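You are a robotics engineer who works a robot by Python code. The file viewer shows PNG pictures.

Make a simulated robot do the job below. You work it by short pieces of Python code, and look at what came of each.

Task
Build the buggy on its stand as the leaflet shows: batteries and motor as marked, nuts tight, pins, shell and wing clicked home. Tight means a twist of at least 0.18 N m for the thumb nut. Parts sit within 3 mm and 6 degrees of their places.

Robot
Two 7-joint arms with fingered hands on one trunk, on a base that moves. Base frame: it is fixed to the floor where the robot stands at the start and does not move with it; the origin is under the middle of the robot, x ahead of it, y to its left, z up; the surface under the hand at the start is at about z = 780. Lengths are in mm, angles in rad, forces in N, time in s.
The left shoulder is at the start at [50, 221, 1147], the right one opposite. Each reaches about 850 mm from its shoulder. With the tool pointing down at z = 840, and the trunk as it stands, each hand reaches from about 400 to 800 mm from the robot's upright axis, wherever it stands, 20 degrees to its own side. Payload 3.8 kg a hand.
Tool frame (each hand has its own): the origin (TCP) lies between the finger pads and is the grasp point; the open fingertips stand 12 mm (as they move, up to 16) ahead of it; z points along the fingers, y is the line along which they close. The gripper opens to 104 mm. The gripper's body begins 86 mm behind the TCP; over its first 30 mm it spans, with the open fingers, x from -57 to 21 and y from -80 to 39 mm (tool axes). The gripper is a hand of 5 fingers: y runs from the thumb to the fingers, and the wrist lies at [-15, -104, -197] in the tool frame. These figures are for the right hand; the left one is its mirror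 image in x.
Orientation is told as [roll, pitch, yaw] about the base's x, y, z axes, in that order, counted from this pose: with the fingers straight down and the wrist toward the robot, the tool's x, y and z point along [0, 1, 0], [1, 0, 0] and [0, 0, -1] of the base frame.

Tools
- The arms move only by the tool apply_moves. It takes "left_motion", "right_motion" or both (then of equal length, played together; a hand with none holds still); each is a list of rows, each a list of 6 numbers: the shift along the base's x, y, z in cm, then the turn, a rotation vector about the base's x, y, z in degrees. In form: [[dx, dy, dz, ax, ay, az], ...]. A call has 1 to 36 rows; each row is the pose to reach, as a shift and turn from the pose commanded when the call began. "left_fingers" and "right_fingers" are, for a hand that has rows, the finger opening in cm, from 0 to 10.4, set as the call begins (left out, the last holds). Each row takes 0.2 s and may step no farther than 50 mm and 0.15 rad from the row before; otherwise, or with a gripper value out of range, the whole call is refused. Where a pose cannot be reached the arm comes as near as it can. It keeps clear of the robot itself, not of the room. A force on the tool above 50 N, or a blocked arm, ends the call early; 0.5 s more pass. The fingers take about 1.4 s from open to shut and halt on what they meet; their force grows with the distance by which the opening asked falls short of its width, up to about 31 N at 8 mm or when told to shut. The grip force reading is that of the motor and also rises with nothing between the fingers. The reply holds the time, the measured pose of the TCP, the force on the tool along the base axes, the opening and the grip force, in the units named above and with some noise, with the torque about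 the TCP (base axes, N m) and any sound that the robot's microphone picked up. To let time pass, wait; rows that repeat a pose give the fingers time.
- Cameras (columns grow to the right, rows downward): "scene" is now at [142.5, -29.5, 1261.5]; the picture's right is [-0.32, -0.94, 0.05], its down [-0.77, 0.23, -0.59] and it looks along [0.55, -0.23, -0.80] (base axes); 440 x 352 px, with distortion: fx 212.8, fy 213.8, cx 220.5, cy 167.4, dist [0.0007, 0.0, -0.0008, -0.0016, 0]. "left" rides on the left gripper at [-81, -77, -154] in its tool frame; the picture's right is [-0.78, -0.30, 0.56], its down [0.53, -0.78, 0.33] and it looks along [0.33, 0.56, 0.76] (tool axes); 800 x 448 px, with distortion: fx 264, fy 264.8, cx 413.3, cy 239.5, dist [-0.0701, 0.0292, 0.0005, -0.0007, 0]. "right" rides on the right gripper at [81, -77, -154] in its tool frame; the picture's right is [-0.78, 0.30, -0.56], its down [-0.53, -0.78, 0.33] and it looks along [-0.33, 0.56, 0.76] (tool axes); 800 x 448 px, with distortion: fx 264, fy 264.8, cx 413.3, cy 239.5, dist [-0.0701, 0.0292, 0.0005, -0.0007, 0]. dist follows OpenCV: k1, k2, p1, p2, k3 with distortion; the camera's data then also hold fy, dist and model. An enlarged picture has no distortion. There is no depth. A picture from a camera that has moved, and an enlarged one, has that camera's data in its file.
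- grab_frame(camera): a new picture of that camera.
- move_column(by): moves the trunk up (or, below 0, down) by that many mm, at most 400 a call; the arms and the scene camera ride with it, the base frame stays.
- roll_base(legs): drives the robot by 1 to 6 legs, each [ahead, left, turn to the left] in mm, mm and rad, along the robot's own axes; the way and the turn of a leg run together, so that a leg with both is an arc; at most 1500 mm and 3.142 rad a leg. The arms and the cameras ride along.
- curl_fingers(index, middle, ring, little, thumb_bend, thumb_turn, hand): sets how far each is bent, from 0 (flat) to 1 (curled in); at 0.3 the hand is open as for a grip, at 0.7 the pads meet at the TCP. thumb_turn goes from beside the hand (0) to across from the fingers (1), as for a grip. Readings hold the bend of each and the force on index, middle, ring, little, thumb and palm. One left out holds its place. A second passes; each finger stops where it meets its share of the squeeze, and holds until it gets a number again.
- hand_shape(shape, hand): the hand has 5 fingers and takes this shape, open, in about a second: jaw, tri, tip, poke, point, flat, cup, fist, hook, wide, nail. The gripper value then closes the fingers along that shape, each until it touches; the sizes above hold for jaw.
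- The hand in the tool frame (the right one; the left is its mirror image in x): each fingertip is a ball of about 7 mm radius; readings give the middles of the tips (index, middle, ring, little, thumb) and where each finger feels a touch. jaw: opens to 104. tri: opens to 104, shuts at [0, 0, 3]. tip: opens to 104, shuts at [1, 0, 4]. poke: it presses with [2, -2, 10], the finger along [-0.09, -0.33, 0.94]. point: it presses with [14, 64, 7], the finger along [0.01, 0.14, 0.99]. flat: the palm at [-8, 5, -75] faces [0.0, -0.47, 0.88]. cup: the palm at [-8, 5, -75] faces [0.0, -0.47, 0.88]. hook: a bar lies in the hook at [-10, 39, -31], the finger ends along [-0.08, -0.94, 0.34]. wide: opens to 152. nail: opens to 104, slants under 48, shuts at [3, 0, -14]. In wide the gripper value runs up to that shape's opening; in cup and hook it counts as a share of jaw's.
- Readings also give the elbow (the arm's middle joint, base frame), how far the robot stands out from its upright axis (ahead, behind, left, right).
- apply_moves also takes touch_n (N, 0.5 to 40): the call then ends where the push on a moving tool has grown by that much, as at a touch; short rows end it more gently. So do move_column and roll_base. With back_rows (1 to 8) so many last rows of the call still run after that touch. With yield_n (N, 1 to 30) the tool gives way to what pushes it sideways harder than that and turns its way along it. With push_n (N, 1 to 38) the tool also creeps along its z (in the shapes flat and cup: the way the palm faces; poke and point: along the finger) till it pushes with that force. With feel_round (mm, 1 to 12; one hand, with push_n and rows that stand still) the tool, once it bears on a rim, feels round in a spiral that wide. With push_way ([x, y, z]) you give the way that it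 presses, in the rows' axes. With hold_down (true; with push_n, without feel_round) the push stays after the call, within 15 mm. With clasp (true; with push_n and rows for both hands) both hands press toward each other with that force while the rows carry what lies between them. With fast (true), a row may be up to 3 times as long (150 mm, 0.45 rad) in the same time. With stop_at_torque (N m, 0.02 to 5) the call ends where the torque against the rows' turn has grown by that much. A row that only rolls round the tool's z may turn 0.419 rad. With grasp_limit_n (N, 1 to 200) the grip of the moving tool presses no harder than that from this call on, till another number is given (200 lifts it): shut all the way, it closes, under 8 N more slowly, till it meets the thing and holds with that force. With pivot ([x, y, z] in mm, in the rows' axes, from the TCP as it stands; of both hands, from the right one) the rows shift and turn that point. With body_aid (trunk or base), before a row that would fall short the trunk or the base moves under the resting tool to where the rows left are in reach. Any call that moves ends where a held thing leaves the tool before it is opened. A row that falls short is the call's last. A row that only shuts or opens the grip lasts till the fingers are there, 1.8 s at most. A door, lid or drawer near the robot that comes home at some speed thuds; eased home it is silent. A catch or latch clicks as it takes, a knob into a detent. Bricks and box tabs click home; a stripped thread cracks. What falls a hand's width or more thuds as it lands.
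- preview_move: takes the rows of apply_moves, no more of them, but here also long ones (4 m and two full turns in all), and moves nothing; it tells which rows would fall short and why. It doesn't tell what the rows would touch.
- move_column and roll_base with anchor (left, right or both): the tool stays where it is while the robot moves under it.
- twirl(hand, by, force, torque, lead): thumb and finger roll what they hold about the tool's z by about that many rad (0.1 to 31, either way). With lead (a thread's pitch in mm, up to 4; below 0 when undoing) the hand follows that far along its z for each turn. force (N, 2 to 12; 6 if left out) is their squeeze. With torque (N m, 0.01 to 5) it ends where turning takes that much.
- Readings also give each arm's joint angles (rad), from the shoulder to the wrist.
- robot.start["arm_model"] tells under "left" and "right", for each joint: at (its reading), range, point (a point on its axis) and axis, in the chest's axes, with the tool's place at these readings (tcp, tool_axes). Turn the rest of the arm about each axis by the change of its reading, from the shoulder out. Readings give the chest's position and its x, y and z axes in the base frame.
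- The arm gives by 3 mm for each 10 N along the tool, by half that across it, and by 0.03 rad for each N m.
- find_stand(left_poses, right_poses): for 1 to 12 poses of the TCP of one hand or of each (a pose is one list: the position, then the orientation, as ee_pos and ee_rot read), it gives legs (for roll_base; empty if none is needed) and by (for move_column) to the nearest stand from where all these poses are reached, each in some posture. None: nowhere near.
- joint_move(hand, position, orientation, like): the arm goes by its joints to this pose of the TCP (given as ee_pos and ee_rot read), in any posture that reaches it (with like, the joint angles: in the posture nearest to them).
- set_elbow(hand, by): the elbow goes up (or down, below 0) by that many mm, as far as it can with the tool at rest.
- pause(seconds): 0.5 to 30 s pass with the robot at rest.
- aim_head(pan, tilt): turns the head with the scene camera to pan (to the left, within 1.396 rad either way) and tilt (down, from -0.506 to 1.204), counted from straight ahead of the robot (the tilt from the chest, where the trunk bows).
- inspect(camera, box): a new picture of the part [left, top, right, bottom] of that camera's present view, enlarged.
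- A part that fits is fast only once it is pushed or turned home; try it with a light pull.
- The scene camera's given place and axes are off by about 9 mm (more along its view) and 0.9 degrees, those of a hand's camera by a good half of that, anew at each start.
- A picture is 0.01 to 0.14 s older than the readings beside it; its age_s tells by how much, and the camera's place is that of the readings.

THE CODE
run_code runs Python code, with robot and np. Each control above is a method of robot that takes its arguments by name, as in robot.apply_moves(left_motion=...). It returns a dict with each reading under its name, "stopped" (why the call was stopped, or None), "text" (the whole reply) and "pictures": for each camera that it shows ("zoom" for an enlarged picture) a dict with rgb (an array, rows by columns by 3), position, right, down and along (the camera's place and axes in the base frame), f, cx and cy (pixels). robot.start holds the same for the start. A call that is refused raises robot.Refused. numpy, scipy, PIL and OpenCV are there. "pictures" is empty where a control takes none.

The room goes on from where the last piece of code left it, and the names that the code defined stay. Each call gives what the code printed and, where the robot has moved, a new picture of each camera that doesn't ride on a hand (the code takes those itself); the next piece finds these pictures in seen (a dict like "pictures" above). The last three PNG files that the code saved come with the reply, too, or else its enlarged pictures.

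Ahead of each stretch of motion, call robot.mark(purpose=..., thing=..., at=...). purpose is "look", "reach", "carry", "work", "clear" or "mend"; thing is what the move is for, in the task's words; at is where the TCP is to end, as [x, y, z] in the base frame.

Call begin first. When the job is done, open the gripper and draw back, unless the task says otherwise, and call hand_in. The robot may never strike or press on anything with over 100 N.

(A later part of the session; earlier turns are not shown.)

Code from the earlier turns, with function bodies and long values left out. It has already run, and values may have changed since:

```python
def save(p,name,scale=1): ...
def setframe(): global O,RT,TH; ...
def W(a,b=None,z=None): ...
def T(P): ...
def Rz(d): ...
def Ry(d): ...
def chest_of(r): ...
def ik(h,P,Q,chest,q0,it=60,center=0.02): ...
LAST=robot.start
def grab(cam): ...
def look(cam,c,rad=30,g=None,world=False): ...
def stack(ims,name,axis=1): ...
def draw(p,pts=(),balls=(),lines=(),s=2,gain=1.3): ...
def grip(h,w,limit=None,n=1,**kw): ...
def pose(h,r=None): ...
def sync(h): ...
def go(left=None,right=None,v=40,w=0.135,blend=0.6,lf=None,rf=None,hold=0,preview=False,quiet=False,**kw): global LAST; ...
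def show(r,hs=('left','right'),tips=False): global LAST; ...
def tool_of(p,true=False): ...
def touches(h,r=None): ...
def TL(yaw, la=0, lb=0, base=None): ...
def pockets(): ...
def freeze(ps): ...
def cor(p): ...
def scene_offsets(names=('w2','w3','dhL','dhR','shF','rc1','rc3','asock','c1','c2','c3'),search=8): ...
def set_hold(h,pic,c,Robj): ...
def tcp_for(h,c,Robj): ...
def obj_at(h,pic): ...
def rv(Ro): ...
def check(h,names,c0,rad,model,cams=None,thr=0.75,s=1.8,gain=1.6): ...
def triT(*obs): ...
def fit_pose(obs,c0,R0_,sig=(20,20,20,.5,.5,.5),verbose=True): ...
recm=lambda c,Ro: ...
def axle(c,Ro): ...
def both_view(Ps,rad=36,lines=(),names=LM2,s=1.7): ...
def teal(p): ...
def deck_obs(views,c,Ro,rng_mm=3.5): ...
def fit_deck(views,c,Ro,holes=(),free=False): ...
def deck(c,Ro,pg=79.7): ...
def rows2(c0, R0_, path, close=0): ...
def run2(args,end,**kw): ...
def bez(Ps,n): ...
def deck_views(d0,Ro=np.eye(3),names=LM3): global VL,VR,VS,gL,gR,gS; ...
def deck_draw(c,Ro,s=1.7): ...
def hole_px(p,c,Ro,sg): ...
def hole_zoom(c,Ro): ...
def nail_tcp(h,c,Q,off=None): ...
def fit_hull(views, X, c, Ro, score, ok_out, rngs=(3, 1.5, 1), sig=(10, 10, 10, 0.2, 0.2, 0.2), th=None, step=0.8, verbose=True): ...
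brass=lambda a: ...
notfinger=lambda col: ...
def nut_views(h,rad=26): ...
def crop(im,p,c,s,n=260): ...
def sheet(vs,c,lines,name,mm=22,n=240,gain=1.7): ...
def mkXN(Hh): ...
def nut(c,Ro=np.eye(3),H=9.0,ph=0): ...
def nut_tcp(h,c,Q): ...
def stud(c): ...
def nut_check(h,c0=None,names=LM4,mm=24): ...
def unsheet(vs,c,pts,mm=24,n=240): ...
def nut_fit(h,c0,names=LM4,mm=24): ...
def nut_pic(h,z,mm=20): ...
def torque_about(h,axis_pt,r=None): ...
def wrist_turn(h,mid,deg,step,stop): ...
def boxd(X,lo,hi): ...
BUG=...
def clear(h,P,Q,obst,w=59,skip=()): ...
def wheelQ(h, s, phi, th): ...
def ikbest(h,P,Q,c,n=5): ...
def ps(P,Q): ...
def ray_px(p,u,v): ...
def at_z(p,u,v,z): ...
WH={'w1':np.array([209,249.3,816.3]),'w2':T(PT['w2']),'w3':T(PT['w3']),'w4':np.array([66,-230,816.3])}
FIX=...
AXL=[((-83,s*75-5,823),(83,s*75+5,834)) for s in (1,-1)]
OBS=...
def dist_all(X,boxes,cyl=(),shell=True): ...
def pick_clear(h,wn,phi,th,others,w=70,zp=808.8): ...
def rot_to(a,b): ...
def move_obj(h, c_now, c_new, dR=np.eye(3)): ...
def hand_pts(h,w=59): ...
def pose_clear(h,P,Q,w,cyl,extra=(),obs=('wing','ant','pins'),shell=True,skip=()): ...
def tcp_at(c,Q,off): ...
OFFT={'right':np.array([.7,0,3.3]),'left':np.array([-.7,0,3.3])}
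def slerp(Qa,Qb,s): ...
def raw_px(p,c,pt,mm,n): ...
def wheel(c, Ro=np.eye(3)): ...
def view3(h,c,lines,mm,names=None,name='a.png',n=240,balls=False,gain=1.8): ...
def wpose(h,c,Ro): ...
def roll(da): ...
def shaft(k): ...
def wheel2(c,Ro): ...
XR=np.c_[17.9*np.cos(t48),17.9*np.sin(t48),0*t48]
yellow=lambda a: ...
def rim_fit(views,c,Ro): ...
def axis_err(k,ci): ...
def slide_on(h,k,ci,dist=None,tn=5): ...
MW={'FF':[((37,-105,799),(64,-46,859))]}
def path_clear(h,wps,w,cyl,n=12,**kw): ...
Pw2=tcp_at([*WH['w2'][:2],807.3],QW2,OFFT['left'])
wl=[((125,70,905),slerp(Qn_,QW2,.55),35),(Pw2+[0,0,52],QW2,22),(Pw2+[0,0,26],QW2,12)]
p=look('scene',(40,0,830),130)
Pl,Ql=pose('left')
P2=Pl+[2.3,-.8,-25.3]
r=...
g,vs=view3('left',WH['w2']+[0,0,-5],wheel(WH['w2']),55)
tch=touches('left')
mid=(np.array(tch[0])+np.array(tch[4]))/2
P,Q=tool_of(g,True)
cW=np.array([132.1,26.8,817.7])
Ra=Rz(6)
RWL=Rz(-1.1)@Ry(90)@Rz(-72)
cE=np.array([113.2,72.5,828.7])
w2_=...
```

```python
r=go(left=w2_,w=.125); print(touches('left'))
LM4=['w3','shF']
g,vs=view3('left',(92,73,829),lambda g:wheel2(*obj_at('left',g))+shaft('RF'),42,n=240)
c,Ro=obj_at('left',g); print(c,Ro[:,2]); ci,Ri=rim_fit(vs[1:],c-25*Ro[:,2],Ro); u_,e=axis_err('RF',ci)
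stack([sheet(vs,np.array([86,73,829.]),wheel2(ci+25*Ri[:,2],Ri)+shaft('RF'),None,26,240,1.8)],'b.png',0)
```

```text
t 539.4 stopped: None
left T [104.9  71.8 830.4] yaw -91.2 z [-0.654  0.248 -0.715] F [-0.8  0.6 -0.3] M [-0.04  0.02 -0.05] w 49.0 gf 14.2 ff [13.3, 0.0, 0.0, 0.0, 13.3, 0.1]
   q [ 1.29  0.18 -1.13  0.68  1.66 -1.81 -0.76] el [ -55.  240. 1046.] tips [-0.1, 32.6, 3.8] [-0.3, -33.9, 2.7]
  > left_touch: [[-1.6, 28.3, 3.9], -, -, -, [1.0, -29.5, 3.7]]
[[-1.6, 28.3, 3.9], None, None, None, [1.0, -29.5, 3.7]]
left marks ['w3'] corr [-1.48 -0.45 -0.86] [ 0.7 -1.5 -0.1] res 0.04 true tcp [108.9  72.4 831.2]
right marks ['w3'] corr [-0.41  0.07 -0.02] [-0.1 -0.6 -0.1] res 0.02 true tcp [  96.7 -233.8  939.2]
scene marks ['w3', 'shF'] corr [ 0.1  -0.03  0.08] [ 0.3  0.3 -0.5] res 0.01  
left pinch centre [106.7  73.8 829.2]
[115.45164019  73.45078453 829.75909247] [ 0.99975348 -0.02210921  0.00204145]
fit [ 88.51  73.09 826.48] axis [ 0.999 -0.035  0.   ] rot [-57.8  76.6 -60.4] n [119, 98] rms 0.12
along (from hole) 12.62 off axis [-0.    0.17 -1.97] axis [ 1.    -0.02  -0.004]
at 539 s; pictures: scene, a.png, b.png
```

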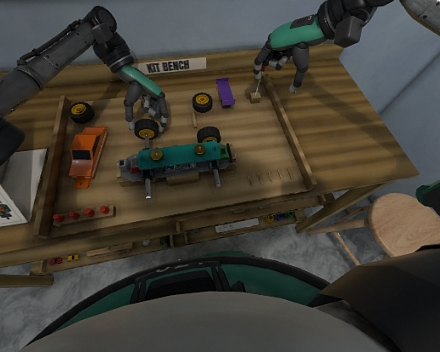

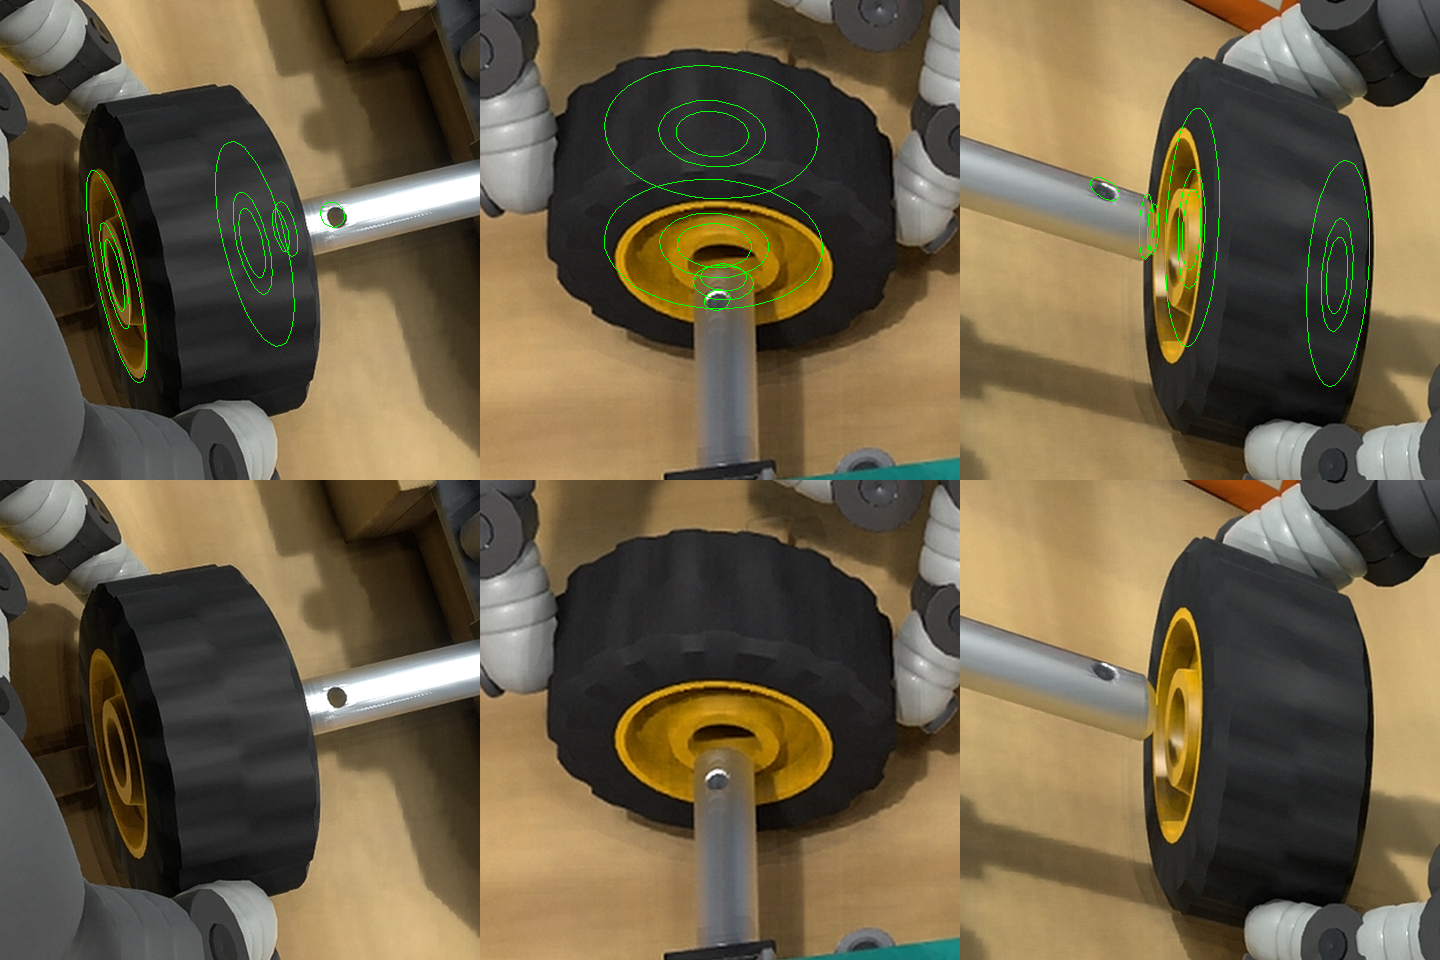

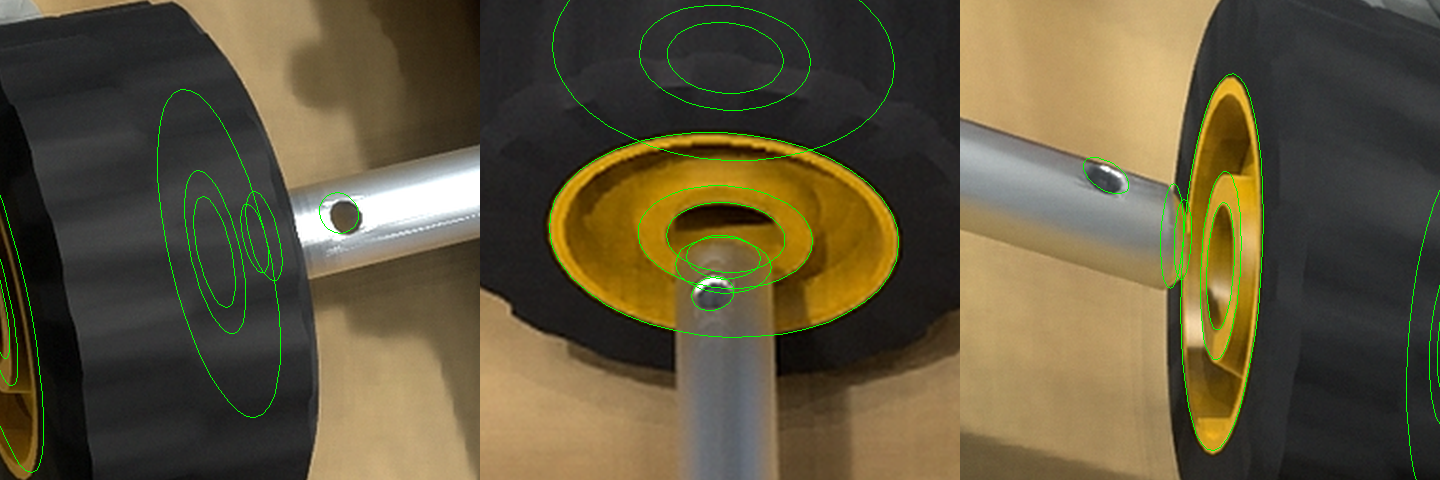

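```python
r=slide_on('left','RF',ci)
g,vs=view3('left',(55,74,829),lambda g:wheel2(*obj_at('left',g))+shaft('RF'),45,n=240)
```

```text
along (from hole) 12.62 off axis [-0.    0.17 -1.97] axis [ 1.    -0.02  -0.004]
t 542.8 stopped: None
left T [ 56.4  73.2 832.3] yaw -91.3 z [-0.658  0.25  -0.711] F [1.  0.  0.1] M [ 0.02 -0.    0.01] w 48.9 gf 14.3 ff [13.4, 0.0, 0.1, 0.0, 13.1, 0.0]
   q [ 1.16  0.37 -1.09  1.11  1.69 -1.78 -0.54] el [ -82.  298. 1019.] tips [-0.1, 32.6, 3.8] [-0.9, -33.5, 2.4]
  > left_touch: [[-0.3, 28.6, 3.7], -, -, -, [0.0, -29.4, 3.9]]
[[-0.3, 28.6, 3.7], None, None, None, [0.0, -29.4, 3.9]]
left marks ['w3'] corr [-1.5   1.11 -0.57] [-0.6 -1.4 -1. ] res 0.04 true tcp [ 58.5  74.3 833.5]
right marks ['w3'] corr [-0.34  0.07 -0.02] [-0.1 -0.5 -0.1] res 0.01 true tcp [  96.8 -233.8  939.1]
scene marks ['w3', 'shF'] corr [ 0.08 -0.06  0.17] [ 0.3  0.3 -0.5] res 0.02  
left pinch centre [ 56.1  75.4 831.8]
at 543 s; pictures: scene, a.png
```

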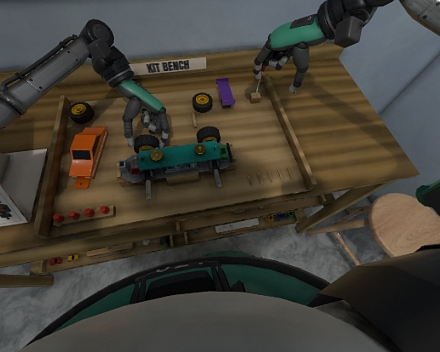

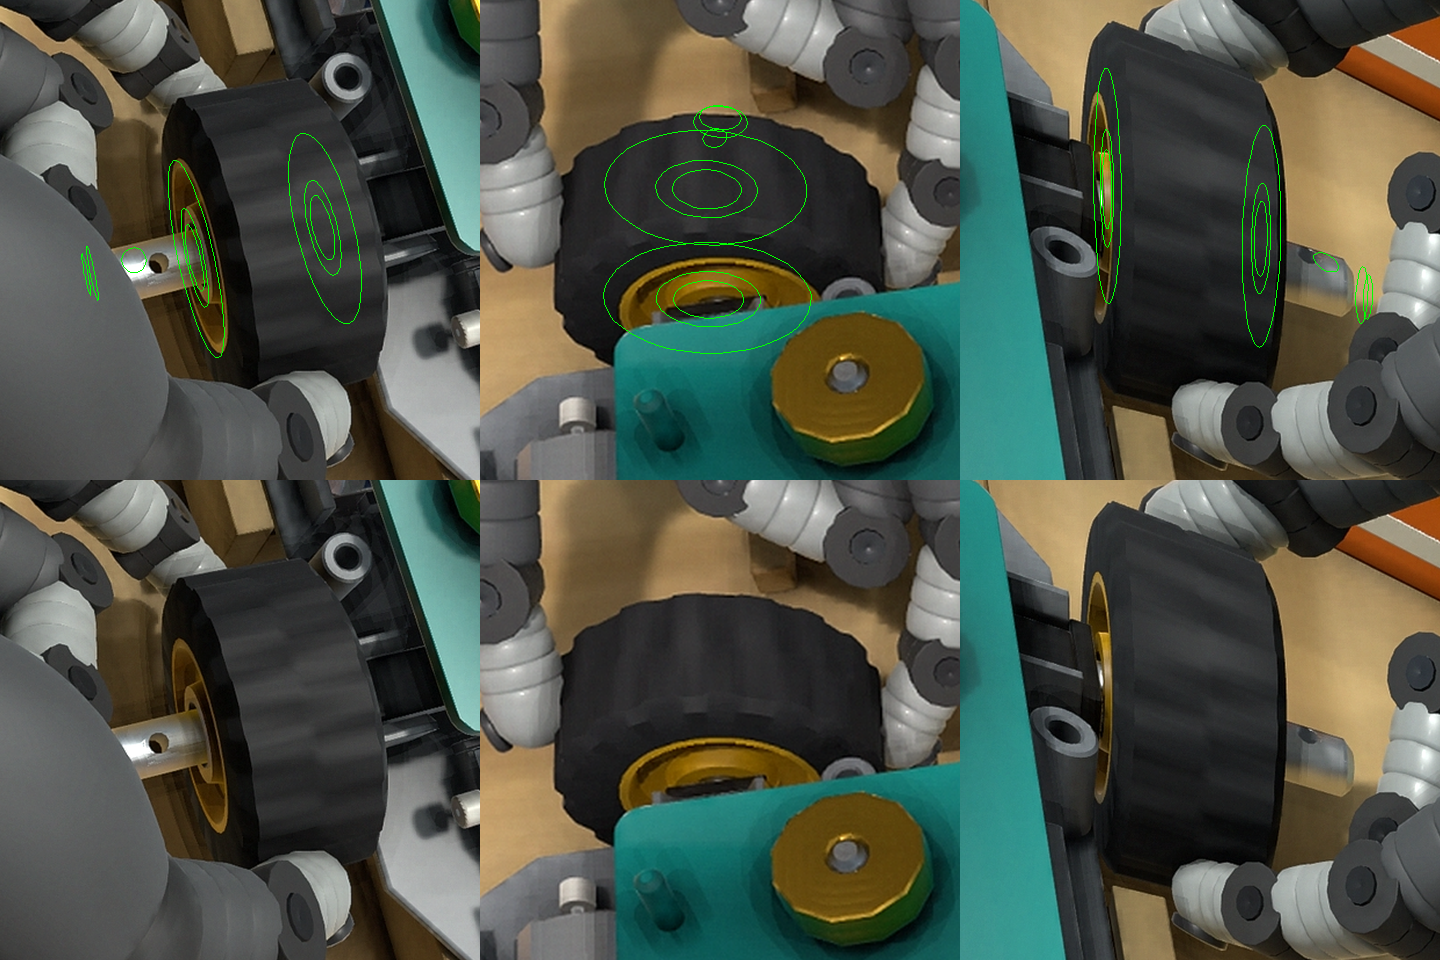

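```python
Pl,Ql=pose('left')
r=go(left=[(Pl+[-3.5,.05,0],Ql,.9)],touch_n=3); print(touches('left'))
g,vs=view3('left',(55,74,829),[],32,n=240)
def gap_sheet(vs,c): stack([sheet(vs,np.array(c,float),[],None,30,240,2.2)],'b.png',0)
```

```text
t 544.5 stopped: stopped in row 6 (left hand): the force on the tool changed by as much as was asked; the commanded pose now lies on the row's line, as far along as the tool got
left T [ 56.6  72.7 832.7] yaw -91.3 z [-0.658  0.25  -0.711] F [ 1.5  0.4 -0.5] M [-0.02  0.03 -0.03] w 48.8 gf 13.8 ff [12.8, 0.0, 0.1, 0.2, 12.7, 0.0]
   q [ 1.16  0.37 -1.09  1.12  1.69 -1.78 -0.54] el [ -81.  300. 1018.] tips [-0.1, 32.6, 3.8] [-0.3, -34.7, 2.9]
  > left_touch: [[-0.2, 28.0, 4.1], -, -, -, [0.5, -29.6, 3.3]]
  > stopped in row 6 (left hand): the force on the tool changed by as much as was asked; the commanded pose now lies on the row's line, as far along as the tool got
[[-0.2, 28.0, 4.1], None, None, None, [0.5, -29.6, 3.3]]
left marks ['w3'] corr [-1.26  0.55 -0.65] [-0.3 -1.4 -0.7] res 0.04 true tcp [ 58.   73.6 833.7]
right marks ['w3'] corr [-0.38  0.05 -0.02] [-0.1 -0.6 -0.1] res 0.01 true tcp [  96.8 -233.8  939. ]
scene marks ['w3', 'shF'] corr [ 0.14 -0.05  0.05] [ 0.4  0.4 -0.5] res 0.01  
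left pinch centre [ 55.7  75.4 831.8]
at 545 s; pictures: scene, a.png
```

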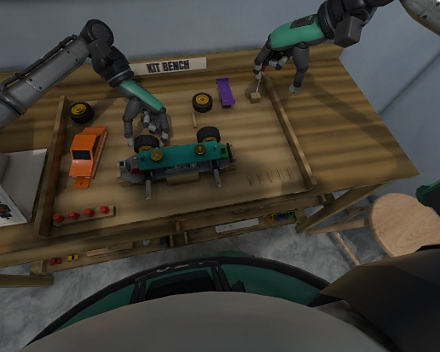

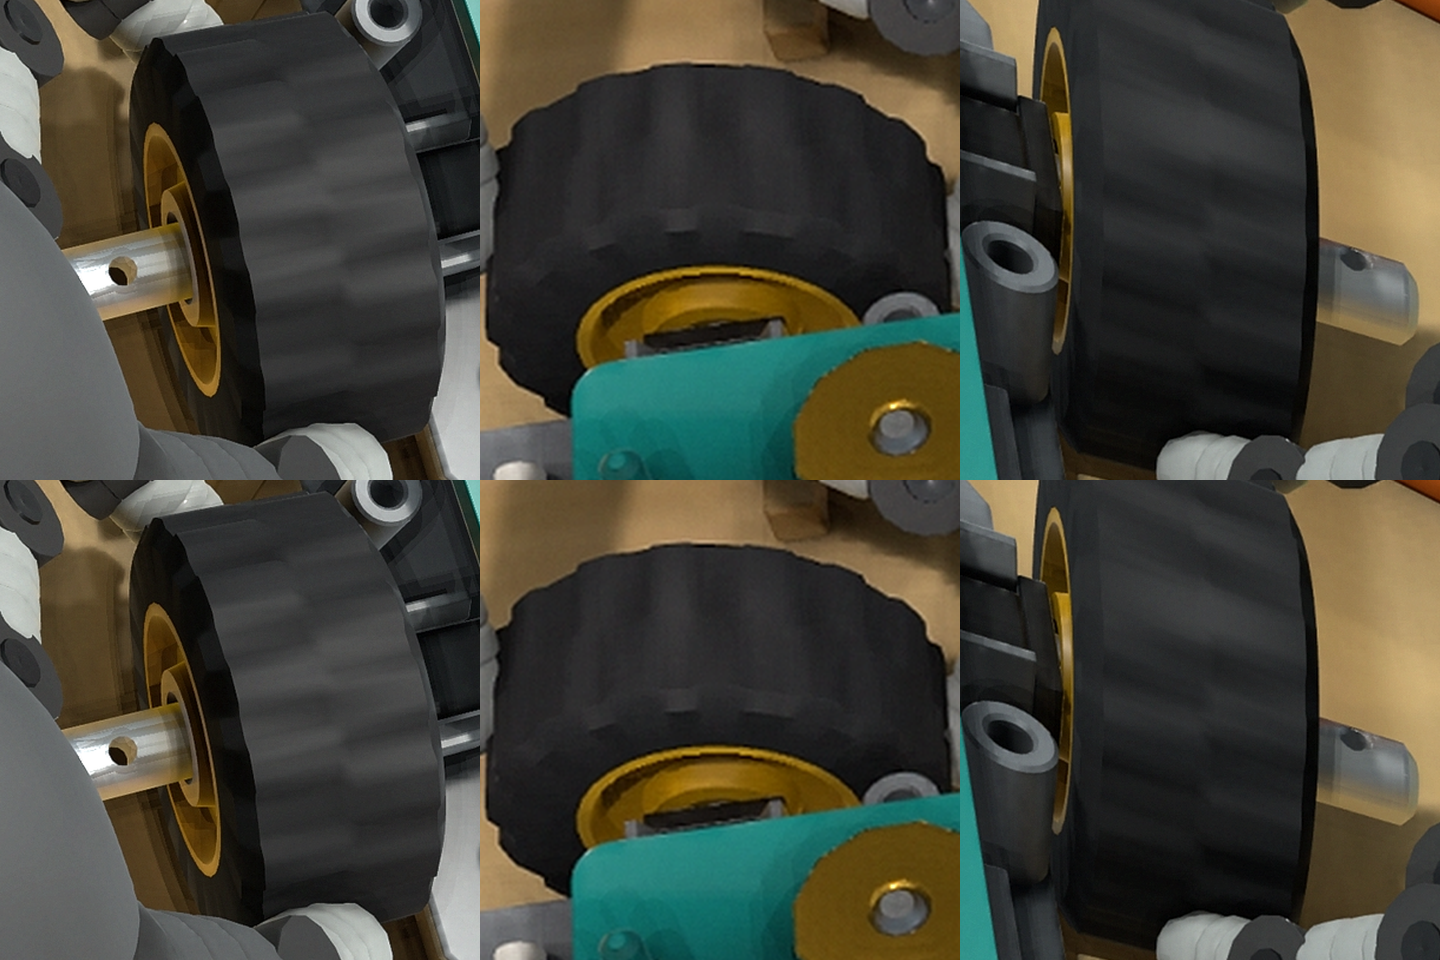

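```python
MW['RF']=[((37,45,799),(65,103,859))]
def seg_leaf(el,wr_):
    s=np.linspace(0,1,30)[:,None]; X=el+(wr_-el)*s; e=np.array([-73,333,795.])+np.linspace(0,1,60)[:,None]*[144,0,255]
    d=np.linalg.norm(X[:,None]-e[None],axis=2); return round(d.min())
ch=chest_of(LAST); qL=np.array([1.1,.8,-1,1.6,.8,-1.3,.5])
for phi in (5,10):
    for th in (0,8,15):
        Q=wheelQ('left',0,phi,th); P=np.array([*WH['w1'][:2],812.6]); q,e,m,el=ik('left',W(P),Q,ch,qL)
        print(phi,th,pick_clear('left','w1',phi,th,[],70,812.6),'el',T(el).round(),'leaflet',seg_leaf(T(el),P+RT.T@Q@[15,-104,-197]),q.round(2))
for h,phi,ths in (('left',10,(-85,-90,-95,-100)),('right',0,(80,85,90,95))):
    for th in ths:
        Q=wheelQ(h,-1,phi,th); sg=1 if h=='left' else -1
        print(h,th,[pose_clear(h,[x,sg*75,828.5],Q,w,[],sum(MW.values(),[])) for x,w in ((-110,56),(-61,56),(-61,68))])
```

```text
5 0 (np.float64(7.592410541970157), 12) el [-168.  430. 1026.] leaflet 40 [ 0.96  0.9  -1.01  1.69  0.63 -1.12  0.76]
5 8 (np.float64(6.883416122848256), 12) el [-162.  424. 1025.] leaflet 47 [ 0.98  0.87 -1.03  1.69  0.57 -1.21  0.92]
5 15 (np.float64(4.374770287677439), 7) el [-154.  418. 1024.] leaflet 53 [ 1.    0.84 -1.06  1.68  0.52 -1.29  1.04]
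10 0 (np.float64(8.178274292211086), 1) el [-160.  425. 1027.] leaflet 49 [ 0.99  0.87 -1.06  1.7   0.56 -1.19  0.77]
10 8 (np.float64(6.130669483595941), 7) el [-152.  417. 1026.] leaflet 55 [ 1.02  0.84 -1.09  1.68  0.51 -1.28  0.92]
10 15 (np.float64(4.0066766452013205), 7) el [-143.  409. 1026.] leaflet 59 [ 1.05  0.81 -1.12  1.66  0.49 -1.36  1.03]
left -85 [(20.4, 7), (0.0, 9), (0.0, 9)]
left -90 [(22.9, 3), (2.9, 9), (2.9, 9)]
left -95 [(18.4, 3), (3.3, 1), (3.0, 1)]
left -100 [(14.0, 3), (0.7, 4), (0.7, 4)]
right 80 [(19.4, 7), (6.5, 1), (7.0, 1)]
right 85 [(23.5, 7), (4.4, 1), (4.4, 1)]
right 90 [(27.6, 7), (3.3, 1), (3.0, 1)]
right 95 [(24.1, 2), (3.4, 1), (3.0, 1)]
at 545 s; pictures: none, as the robot has not moved
```

```python
robot.mark(purpose='clear',thing='wheel (rear, far side)',at=W([135,160,905]).tolist())
sync('left'); Pl,Ql=pose('left'); Qo=TL(-30,0,-5)
wl=[(Pl+[.6,0,0],Ql,.6),(Pl+[12,0,2],Ql,9),(Pl+[28,4,22],Ql,20),((105,105,888),slerp(Ql,Qo,.45),35),((135,160,905),Qo,35)]
print(path_clear('left',wl[1:],68,['w1','w3']))
r=go(left=wl,lf=68)
robot.mark(purpose='reach',thing='the two near-side wheels',at=W([*WH['w1'][:2],813]).tolist())
r=robot.roll_base(legs=[[-105,0,0]],anchor='both'); show(r); sync('left'); sync('right'); ch=chest_of(LAST); print(r['robot x, y, heading'],T(ch[0]))
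QW1=wheelQ('left',0,9,4); Pw1=tcp_at([*WH['w1'][:2],809.3],QW1,OFFT['left'])
QW3=wheelQ('right',0,0,26); Pw3=tcp_at([*WH['w3'][:2],809.3],QW3,OFFT['right'])
wl=[(Pw1+[-14,-18,70],slerp(pose('left')[1],QW1,.8),30),(Pw1+[0,0,48],QW1,18),(Pw1+[0,0,24],QW1,12)]
wr=[((150,-130,915),TL(36),40),(Pw3+[-5,-4,66],QW3,28),(Pw3+[0,0,46],QW3,18),(Pw3+[0,0,24],QW3,12)]
print(path_clear('left',wl+[(Pw1,QW1)],70,[]),path_clear('right',wr+[(Pw3,QW3)],70,[]))
go(left=wl+[(Pw1,QW1)],right=wr+[(Pw3,QW3)],preview=True)
for h,Q,b0 in (('left',wheelQ('left',-1,9,-93),75),('right',wheelQ('right',-1,0,84),-75)):
    go(**{h:[((-60,b0*2,900),slerp(pose(h)[1],Q,.5),50),((-115,b0,860),Q,50),((-115,b0,828.5),Q),((-61,b0,828.5),Q)]},preview=True,w=.2)
```

```text
[(0.3, 0), (2.2, 5), (9.6, 0), (45.9, 1)]
t 548.8 stopped: None
left T [133.8 160.4 904.3] yaw -30.1 z [ 0.008  0.088 -0.996] F [-0.8 -0.8 -0.1] M [-0.02  0.   -0.03] w 69.7 gf 0.1 ff [0.0, 0.0, 0.0, 0.1, 0.0, 0.0]
   q [ 1.05  0.98 -0.96  2.02  0.98 -1.22  0.38] el [-172.  447. 1051.] tips [0.2, 40.2, 4.2] [0.0, -42.2, 3.0]
t 551.7 stopped: None
left T [133.4 161.1 905.4] yaw -30.1 z [ 0.006  0.089 -0.996] F [ 0.7 -0.3  0.9] M [0.01 0.   0.02] w 69.7 gf 0.0 ff [0.0, 0.1, 0.0, 0.0, 0.0, 0.0]
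   q [ 1.18  0.71 -0.97  1.55  1.01 -1.2   0.14] el [-218.  389. 1048.] tips [0.2, 40.2, 4.2] [0.0, -42.2, 3.0]
right T [  97.7 -234.7  939.6] yaw 50.1 z [ 0.005 -0.003 -1.   ] F [0.1 0.  0. ] M [-0.02  0.   -0.02] w 68.5 gf 0.1 ff [0.1, 0.0, 0.0, 0.0, 0.0, 0.0]
   q [ 1.13  0.89 -0.8   1.54  1.45 -1.25 -0.43] el [-259. -440. 1057.] tips [-0.1, 40.7, 3.5] [-0.6, -42.6, 3.3]
[-76.5, 26.2, -0.324] [-473.49053969   -1.3792901  1157.        ]
[(39.7, 6), (25.9, 1), (19.0, 0), (8.2, 1)] [(56.2, 1), (25.2, 6), (19.0, 5), (11.6, 7), (8.2, 1)]
12 rows; every row is in reach
left fingertips at the last pose, as now bent (base frame): [[701.0, 36.0, 809.0], [658.0, 48.0, 860.0], [658.0, 63.0, 871.0], [660.0, 73.0, 879.0], [621.0, 57.0, 810.0]]
right fingertips at the last pose, as now bent (base frame): [[581.0, -257.0, 809.0], [538.0, -272.0, 859.0], [537.0, -288.0, 867.0], [536.0, -300.0, 874.0], [499.0, -268.0, 809.0]]
15 rows; left hand would fall short: row 6, 7, 8, 9 (row 6: joint 4 at its end (1 is at the shoulder); short by 6.0 mm and 0.035 rad; another posture of the arm reaches the last pose; with body_aid the robot looks for a place from which the rows are in reach)
left fingertips at the last pose, as now bent (base frame): [[341.0, -74.0, 827.0], [306.0, -15.0, 830.0], [297.0, -10.0, 845.0], [289.0, -7.0, 855.0], [366.0, 5.0, 831.0]]
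13 rows; right hand would fall short: row 6, 7, 8 (row 6: joint 4 at its end (1 is at the shoulder); short by 20.0 mm and 0.105 rad; another posture of the arm reaches the last pose; with body_aid the robot looks for a place from which the rows are in reach)
right fingertips at the last pose, as now bent (base frame): [[318.0, -137.0, 833.0], [256.0, -165.0, 837.0], [247.0, -167.0, 853.0], [239.0, -167.0, 863.0], [291.0, -215.0, 824.0]]
at 552 s; pictures: scene
```

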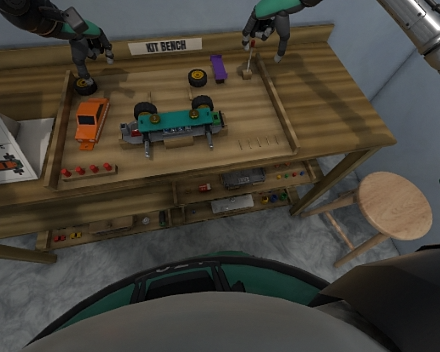

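```python
r=go(left=wl,right=wr,lf=70,rf=70)
LM4=['w3','shF']
g1_,vs1=view3('left',WH['w1']+[0,0,5],wheel(WH['w1']),55,name='a.png')
g3_,vs3=view3('right',WH['w3']+[0,0,5],wheel(WH['w3']),55,name='b.png')
c1_,_=rim_fit(vs1[:1],WH['w1'],np.eye(3)) if 0 else fit_hull(vs1[:1],XR,WH['w1'],np.eye(3),yellow,lambda col:col.max()<90,rngs=(3,1.5,.9),sig=(5,5,.05,.002,.002,.1),th=(.4,.2))
c3_,_=fit_hull(vs3[:1],XR,WH['w3'],np.eye(3),yellow,lambda col:col.max()<90,rngs=(3,1.5,.9),sig=(5,5,.05,.002,.002,.1),th=(.4,.2))
p=look('scene',(60,300,980),190); draw(p,s=2.2,gain=1.5).save('c.png')
```

```text
t 554.4 stopped: None
left T [209.4 249.9 836.6] yaw 4.1 z [-0.015  0.159 -0.987] F [0.3 0.7 0.1] M [ 0.01 -0.02  0.02] w 70.2 gf 0.0 ff [0.0, 0.0, 0.0, 0.0, 0.1, 0.0]
   q [ 1.18  0.55 -1.01  1.15  0.59 -1.14  0.58] el [-200.  349. 1035.] tips [0.2, 40.2, 4.2] [1.5, -43.0, 3.2]
right T [191.6 -82.  836.2] yaw 26.2 z [-0.    -0.002 -1.   ] F [0.1 0.8 0.2] M [-0.05  0.    0.  ] w 69.8 gf 0.0 ff [0.2, 0.0, 0.1, 0.0, 0.0, 0.0]
   q [ 1.19  0.35 -1.01  1.1   0.88 -1.01  0.15] el [-182. -300. 1028.] tips [0.1, 41.7, 5.5] [-0.6, -43.1, 2.5]
no marks
no marks
scene marks ['shF'] corr [0.03 0.02 0.02] [-0.   0.1 -0. ] res 0.0  
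left pinch centre [208.5 249.5 833.8]
no marks
no marks
scene marks ['shF'] corr [0.03 0.02 0.02] [-0.   0.1 -0. ] res 0.0  
right pinch centre [193.1 -82.6 831.9]
fit [209.93 249.85 816.34] axis [-0.005 -0.012  1.   ] rot [  0.8  -0.  -38.3] n [126] rms 0.13
fit [193.53 -81.78 816.23] axis [-0.004 -0.001  1.   ] rot [  0.1  -0.2 -30.2] n [139] rms 0.11
Traceback (most recent call last):
  File "code164", line 7, in <module>
    p=look('scene',(60,300,980),190); draw(p,s=2.2,gain=1.5).save('c.png')
                                      ~~~~^^^^^^^^^^^^^^^^^^
  File "code22", line 14, in draw
    q=cor(p); im=Image.fromarray(np.clip(p['rgb']*gain,0,255).astype(np.uint8)); im=im.resize((int(im.width*s),int(im.height*s)),Image.LANCZOS); d=ImageDraw.Draw(im)
  File "code65", line 10, in cor
    if 'Tpose' in p: o,Rm=W(p['Tpose'][0]),RT@p['Tpose'][1]
       ^^^^^^^^^^^^
TypeError: argument of type 'NoneType' is not iterable
at 554 s; pictures: scene, a.png, b.png
```

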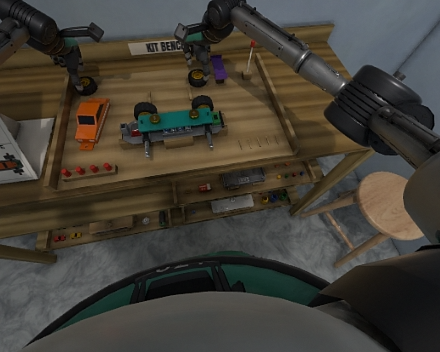

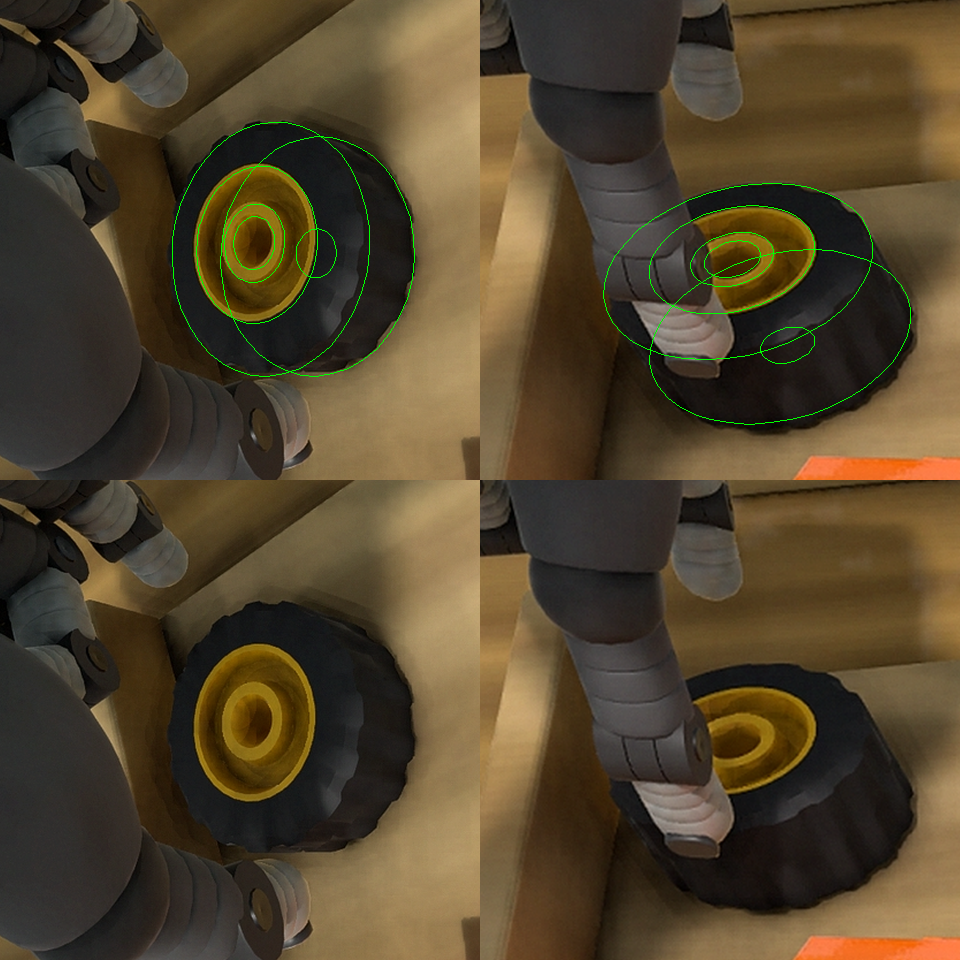

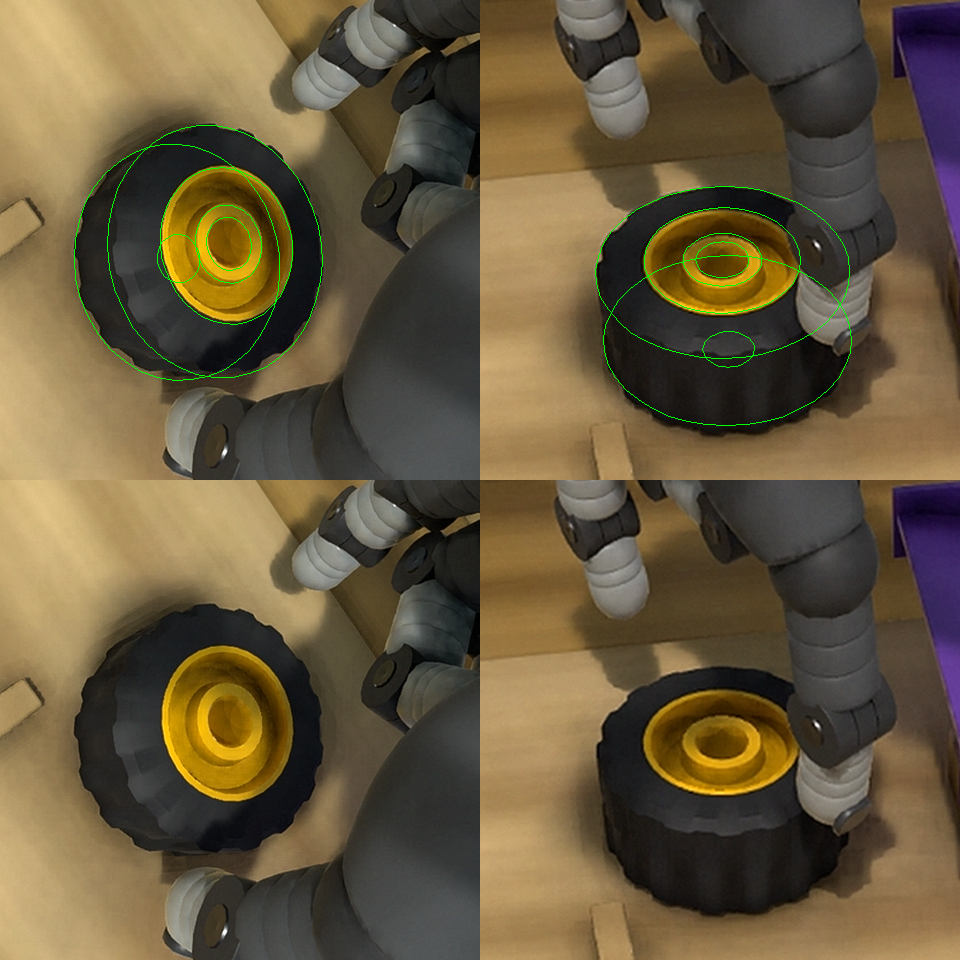

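```python
PL,QL=pose('left'); PR,QR=pose('right'); print(PL,PR)
tl=PL+[1.3,.3,-24.5]; tr=PR+[.4,.8,-22.7]
robot.mark(purpose='reach',thing='the two near wheels',at=[float(x) for x in W(tl)])
r=go(left=[(PL+[1.3,.3,-6],QL,4),(tl,QL,5)],right=[(PR+[.4,.8,-6],QR,4),(tr,QR,5)],touch_n=3,blend=.3)
print(touches('left'),touches('right'))
g1,vs=view3('left',WH['w1']+[0,0,0],wheel(WH['w1']),42,name='a.png',n=300)
g2,vs=view3('right',WH['w3'],wheel(WH['w3']),42,name='b.png',n=300)
print(FIX,BUG,OBS,AXL)
```

```text
[208.98778229 249.47472145 836.66887565] [193.25216614 -82.71657739 836.6       ]
t 556.2 stopped: None
left T [211.9 248.1 810.8] yaw 4.1 z [-0.015  0.159 -0.987] F [ 1.4 -0.9  0.6] M [ 0.02  0.01 -0.04] w 70.2 gf 0.0 ff [0.1, 0.0, 0.1, 0.0, 0.1, 0.1]
   q [ 1.16  0.53 -1.02  1.1   0.57 -1.09  0.58] el [-198.  344. 1026.] tips [0.2, 40.2, 4.2] [1.5, -43.0, 3.2]
right T [192.9 -80.6 812.9] yaw 26.2 z [-0.    -0.002 -1.   ] F [ 0.7 -0.6  0.2] M [-0.02  0.    0.01] w 69.8 gf 0.1 ff [0.1, 0.0, 0.0, 0.0, 0.0, 0.0]
   q [ 1.18  0.34 -1.04  1.06  0.89 -0.95  0.14] el [-182. -299. 1023.] tips [0.1, 41.7, 5.5] [-0.6, -43.1, 2.5]
None None
no marks
no marks
scene marks ['shF'] corr [0.04 0.02 0.03] [-0.   0.1 -0. ] res 0.0  
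left pinch centre [210.2 250.8 809.4]
no marks
no marks
scene marks ['shF'] corr [0.04 0.02 0.03] [-0.   0.1 -0. ] res 0.0  
right pinch centre [192.9 -81.4 809.1]
[((-137, -900, 740), (320, 900, 791.4)), ((300, -900, 790), (340, 900, 860)), ((-128, 278, 790), (285, 290, 836)), ((-128, -290, 790), (285, -278, 836)), ((113, 68, 790), (167, 74, 801)), ((113, -52, 790), (167, -46, 801)), ((-75, 333, 790), (120, 600, 1050))] [((-36, -125, 790), (36, 135, 824)), ((-24, -89, 824), (24, 89, 851)), ((-45, -36, 790), (45, 36, 827)), ((-13, -60, 851), (13, 60, 864)), ((-27, -131, 790), (27, 144, 827)), ((-10, 117, 824), (10, 132, 850))] {'wing': [((142, -167, 831), (236, -127, 850)), ((175, -158, 790), (203, -136, 835))], 'ant': [((184, -247, 790), (197, -235, 908)), ((178, -254, 790), (203, -228, 810))], 'pins': [((-96, 156, 790), (-74, 274, 804)), ((-92, 163, 790), (-78, 267, 823))]} [((-83, 70, 823), (83, 80, 834)), ((-83, -80, 823), (83, -70, 834))]
at 556 s; pictures: scene, a.png, b.png
```

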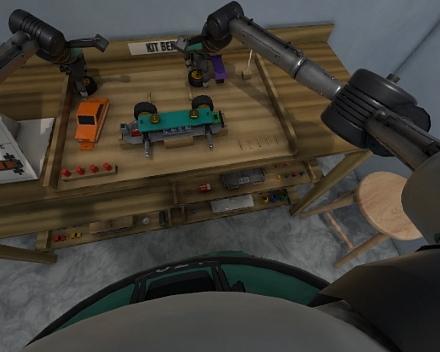

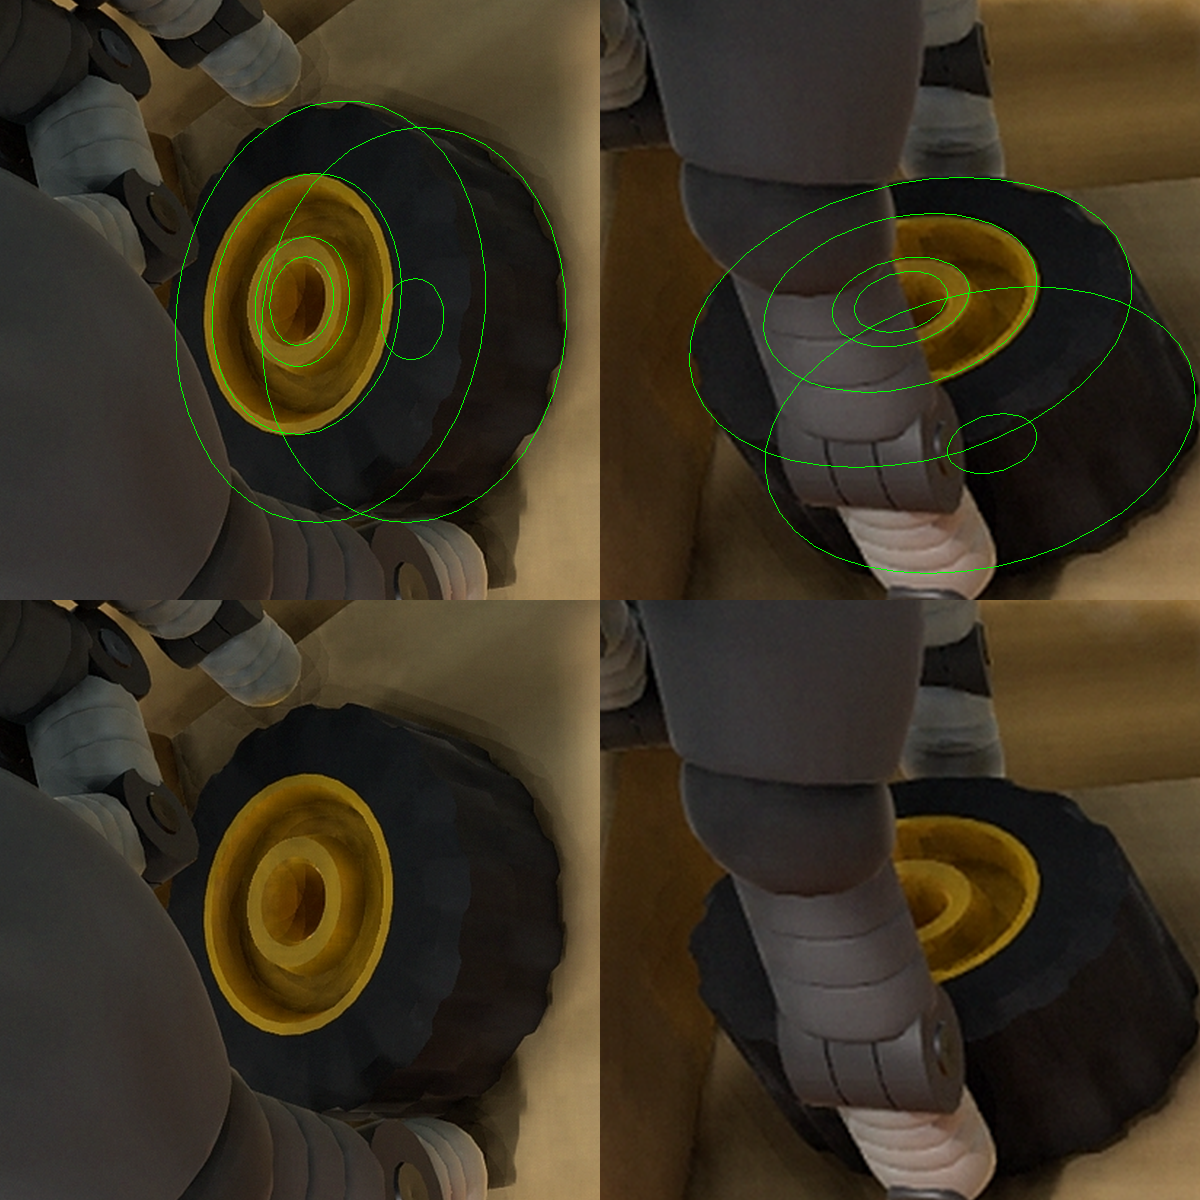

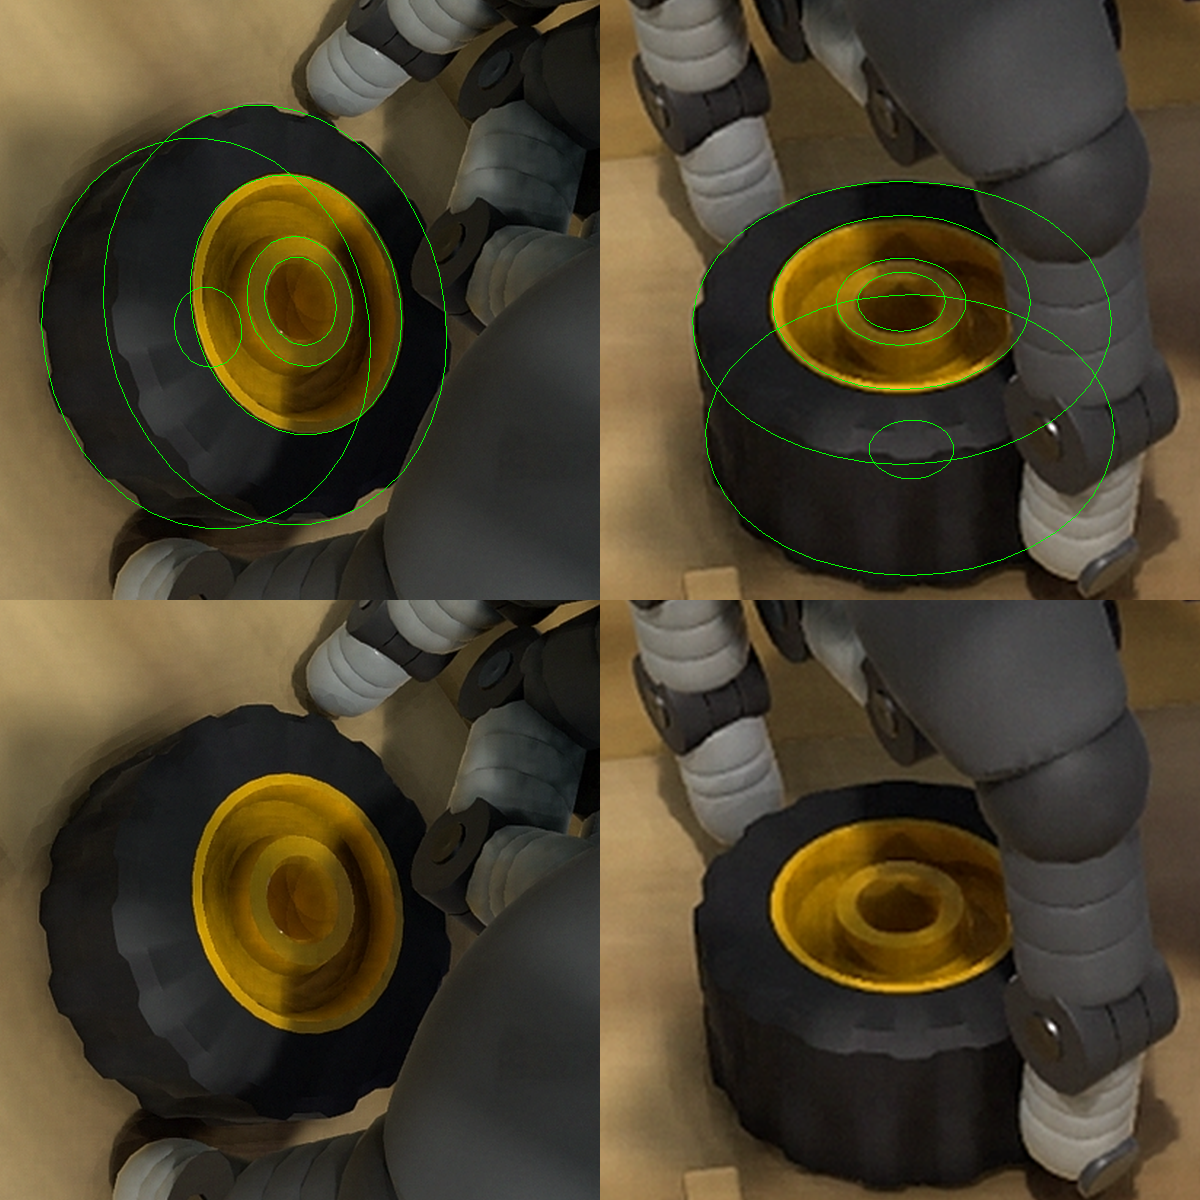

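```python
r=robot.apply_moves(left_motion=[[0]*6]*2,right_motion=[[0]*6]*2,left_fingers=4.4,right_fingers=4.4,grasp_limit_n=14); show(r)
print(touches('left'),touches('right'))
g1,vs1=view3('left',WH['w1'],wheel(WH['w1']),42,name='a.png',n=300)
g2,vs2=view3('right',WH['w3'],wheel(WH['w3']),42,name='b.png',n=300)
print(rim_fit(vs1[:1],WH['w1'],np.eye(3))); print(rim_fit(vs2[:1],WH['w3'],np.eye(3)))
```

```text
t 557.7 stopped: None
left T [210.6 250.5 812.5] yaw 4.1 z [-0.013  0.159 -0.987] F [ 0.8 -0.1  0.3] M [-0.01 -0.   -0.01] w 49.6 gf 14.0 ff [14.0, 0.0, 0.0, 0.0, 13.5, 0.1]
   q [ 1.16  0.53 -1.02  1.1   0.57 -1.09  0.58] el [-198.  344. 1026.] tips [-0.5, 31.3, 3.9] [-0.2, -33.0, 3.2]
right T [193.  -80.9 812.9] yaw 26.2 z [ 0.002 -0.001 -1.   ] F [ 0.2  0.2 -0.3] M [ 0.02  0.04 -0.03] w 49.9 gf 13.6 ff [13.0, 0.1, 0.0, 0.1, 12.9, 0.0]
   q [ 1.18  0.34 -1.04  1.06  0.89 -0.95  0.14] el [-182. -299. 1023.] tips [-0.1, 32.4, 3.8] [0.4, -34.1, 3.3]
  > left_touch: [[-0.6, 28.2, 4.5], -, -, -, [0.2, -28.0, 2.7]]
  > right_touch: [[-0.8, 27.9, 3.8], -, -, -, [1.2, -28.9, 2.5]]
[[-0.6, 28.2, 4.5], None, None, None, [0.2, -28.0, 2.7]] [[-0.8, 27.9, 3.8], None, None, None, [1.2, -28.9, 2.5]]
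no marks
no marks
scene marks ['shF'] corr [0.06 0.01 0.04] [-0.   0.2  0. ] res 0.0  
left pinch centre [210.3 250.  809.3]
no marks
no marks
scene marks ['shF'] corr [0.06 0.01 0.04] [-0.   0.2  0. ] res 0.0  
right pinch centre [192.7 -81.4 809.7]
fit [211.07 248.53 819.59] axis [-0.007 -0.005  1.   ] rot [ 0.3 -0.4  0.2] n [141] rms 0.03
(array([211.07242301, 248.53105409, 819.59198804]), array([[ 0.99997402, -0.0026571 , -0.00670124],
       [ 0.00262275,  0.99998341, -0.00512885],
       [ 0.00671476,  0.00511114,  0.99996439]]))
fit [192.08 -81.19 819.58] axis [-0.011  0.001  1.   ] rot [-0.1 -0.6 -0.3] n [140] rms 0.03
(array([192.07868351, -81.19359174, 819.57994907]), array([[ 0.99992319,  0.00568221, -0.01101524],
       [-0.00567   ,  0.99998328,  0.00113971],
       [ 0.01102153, -0.00107717,  0.99993868]]))
at 558 s; pictures: scene, a.png, b.png
```

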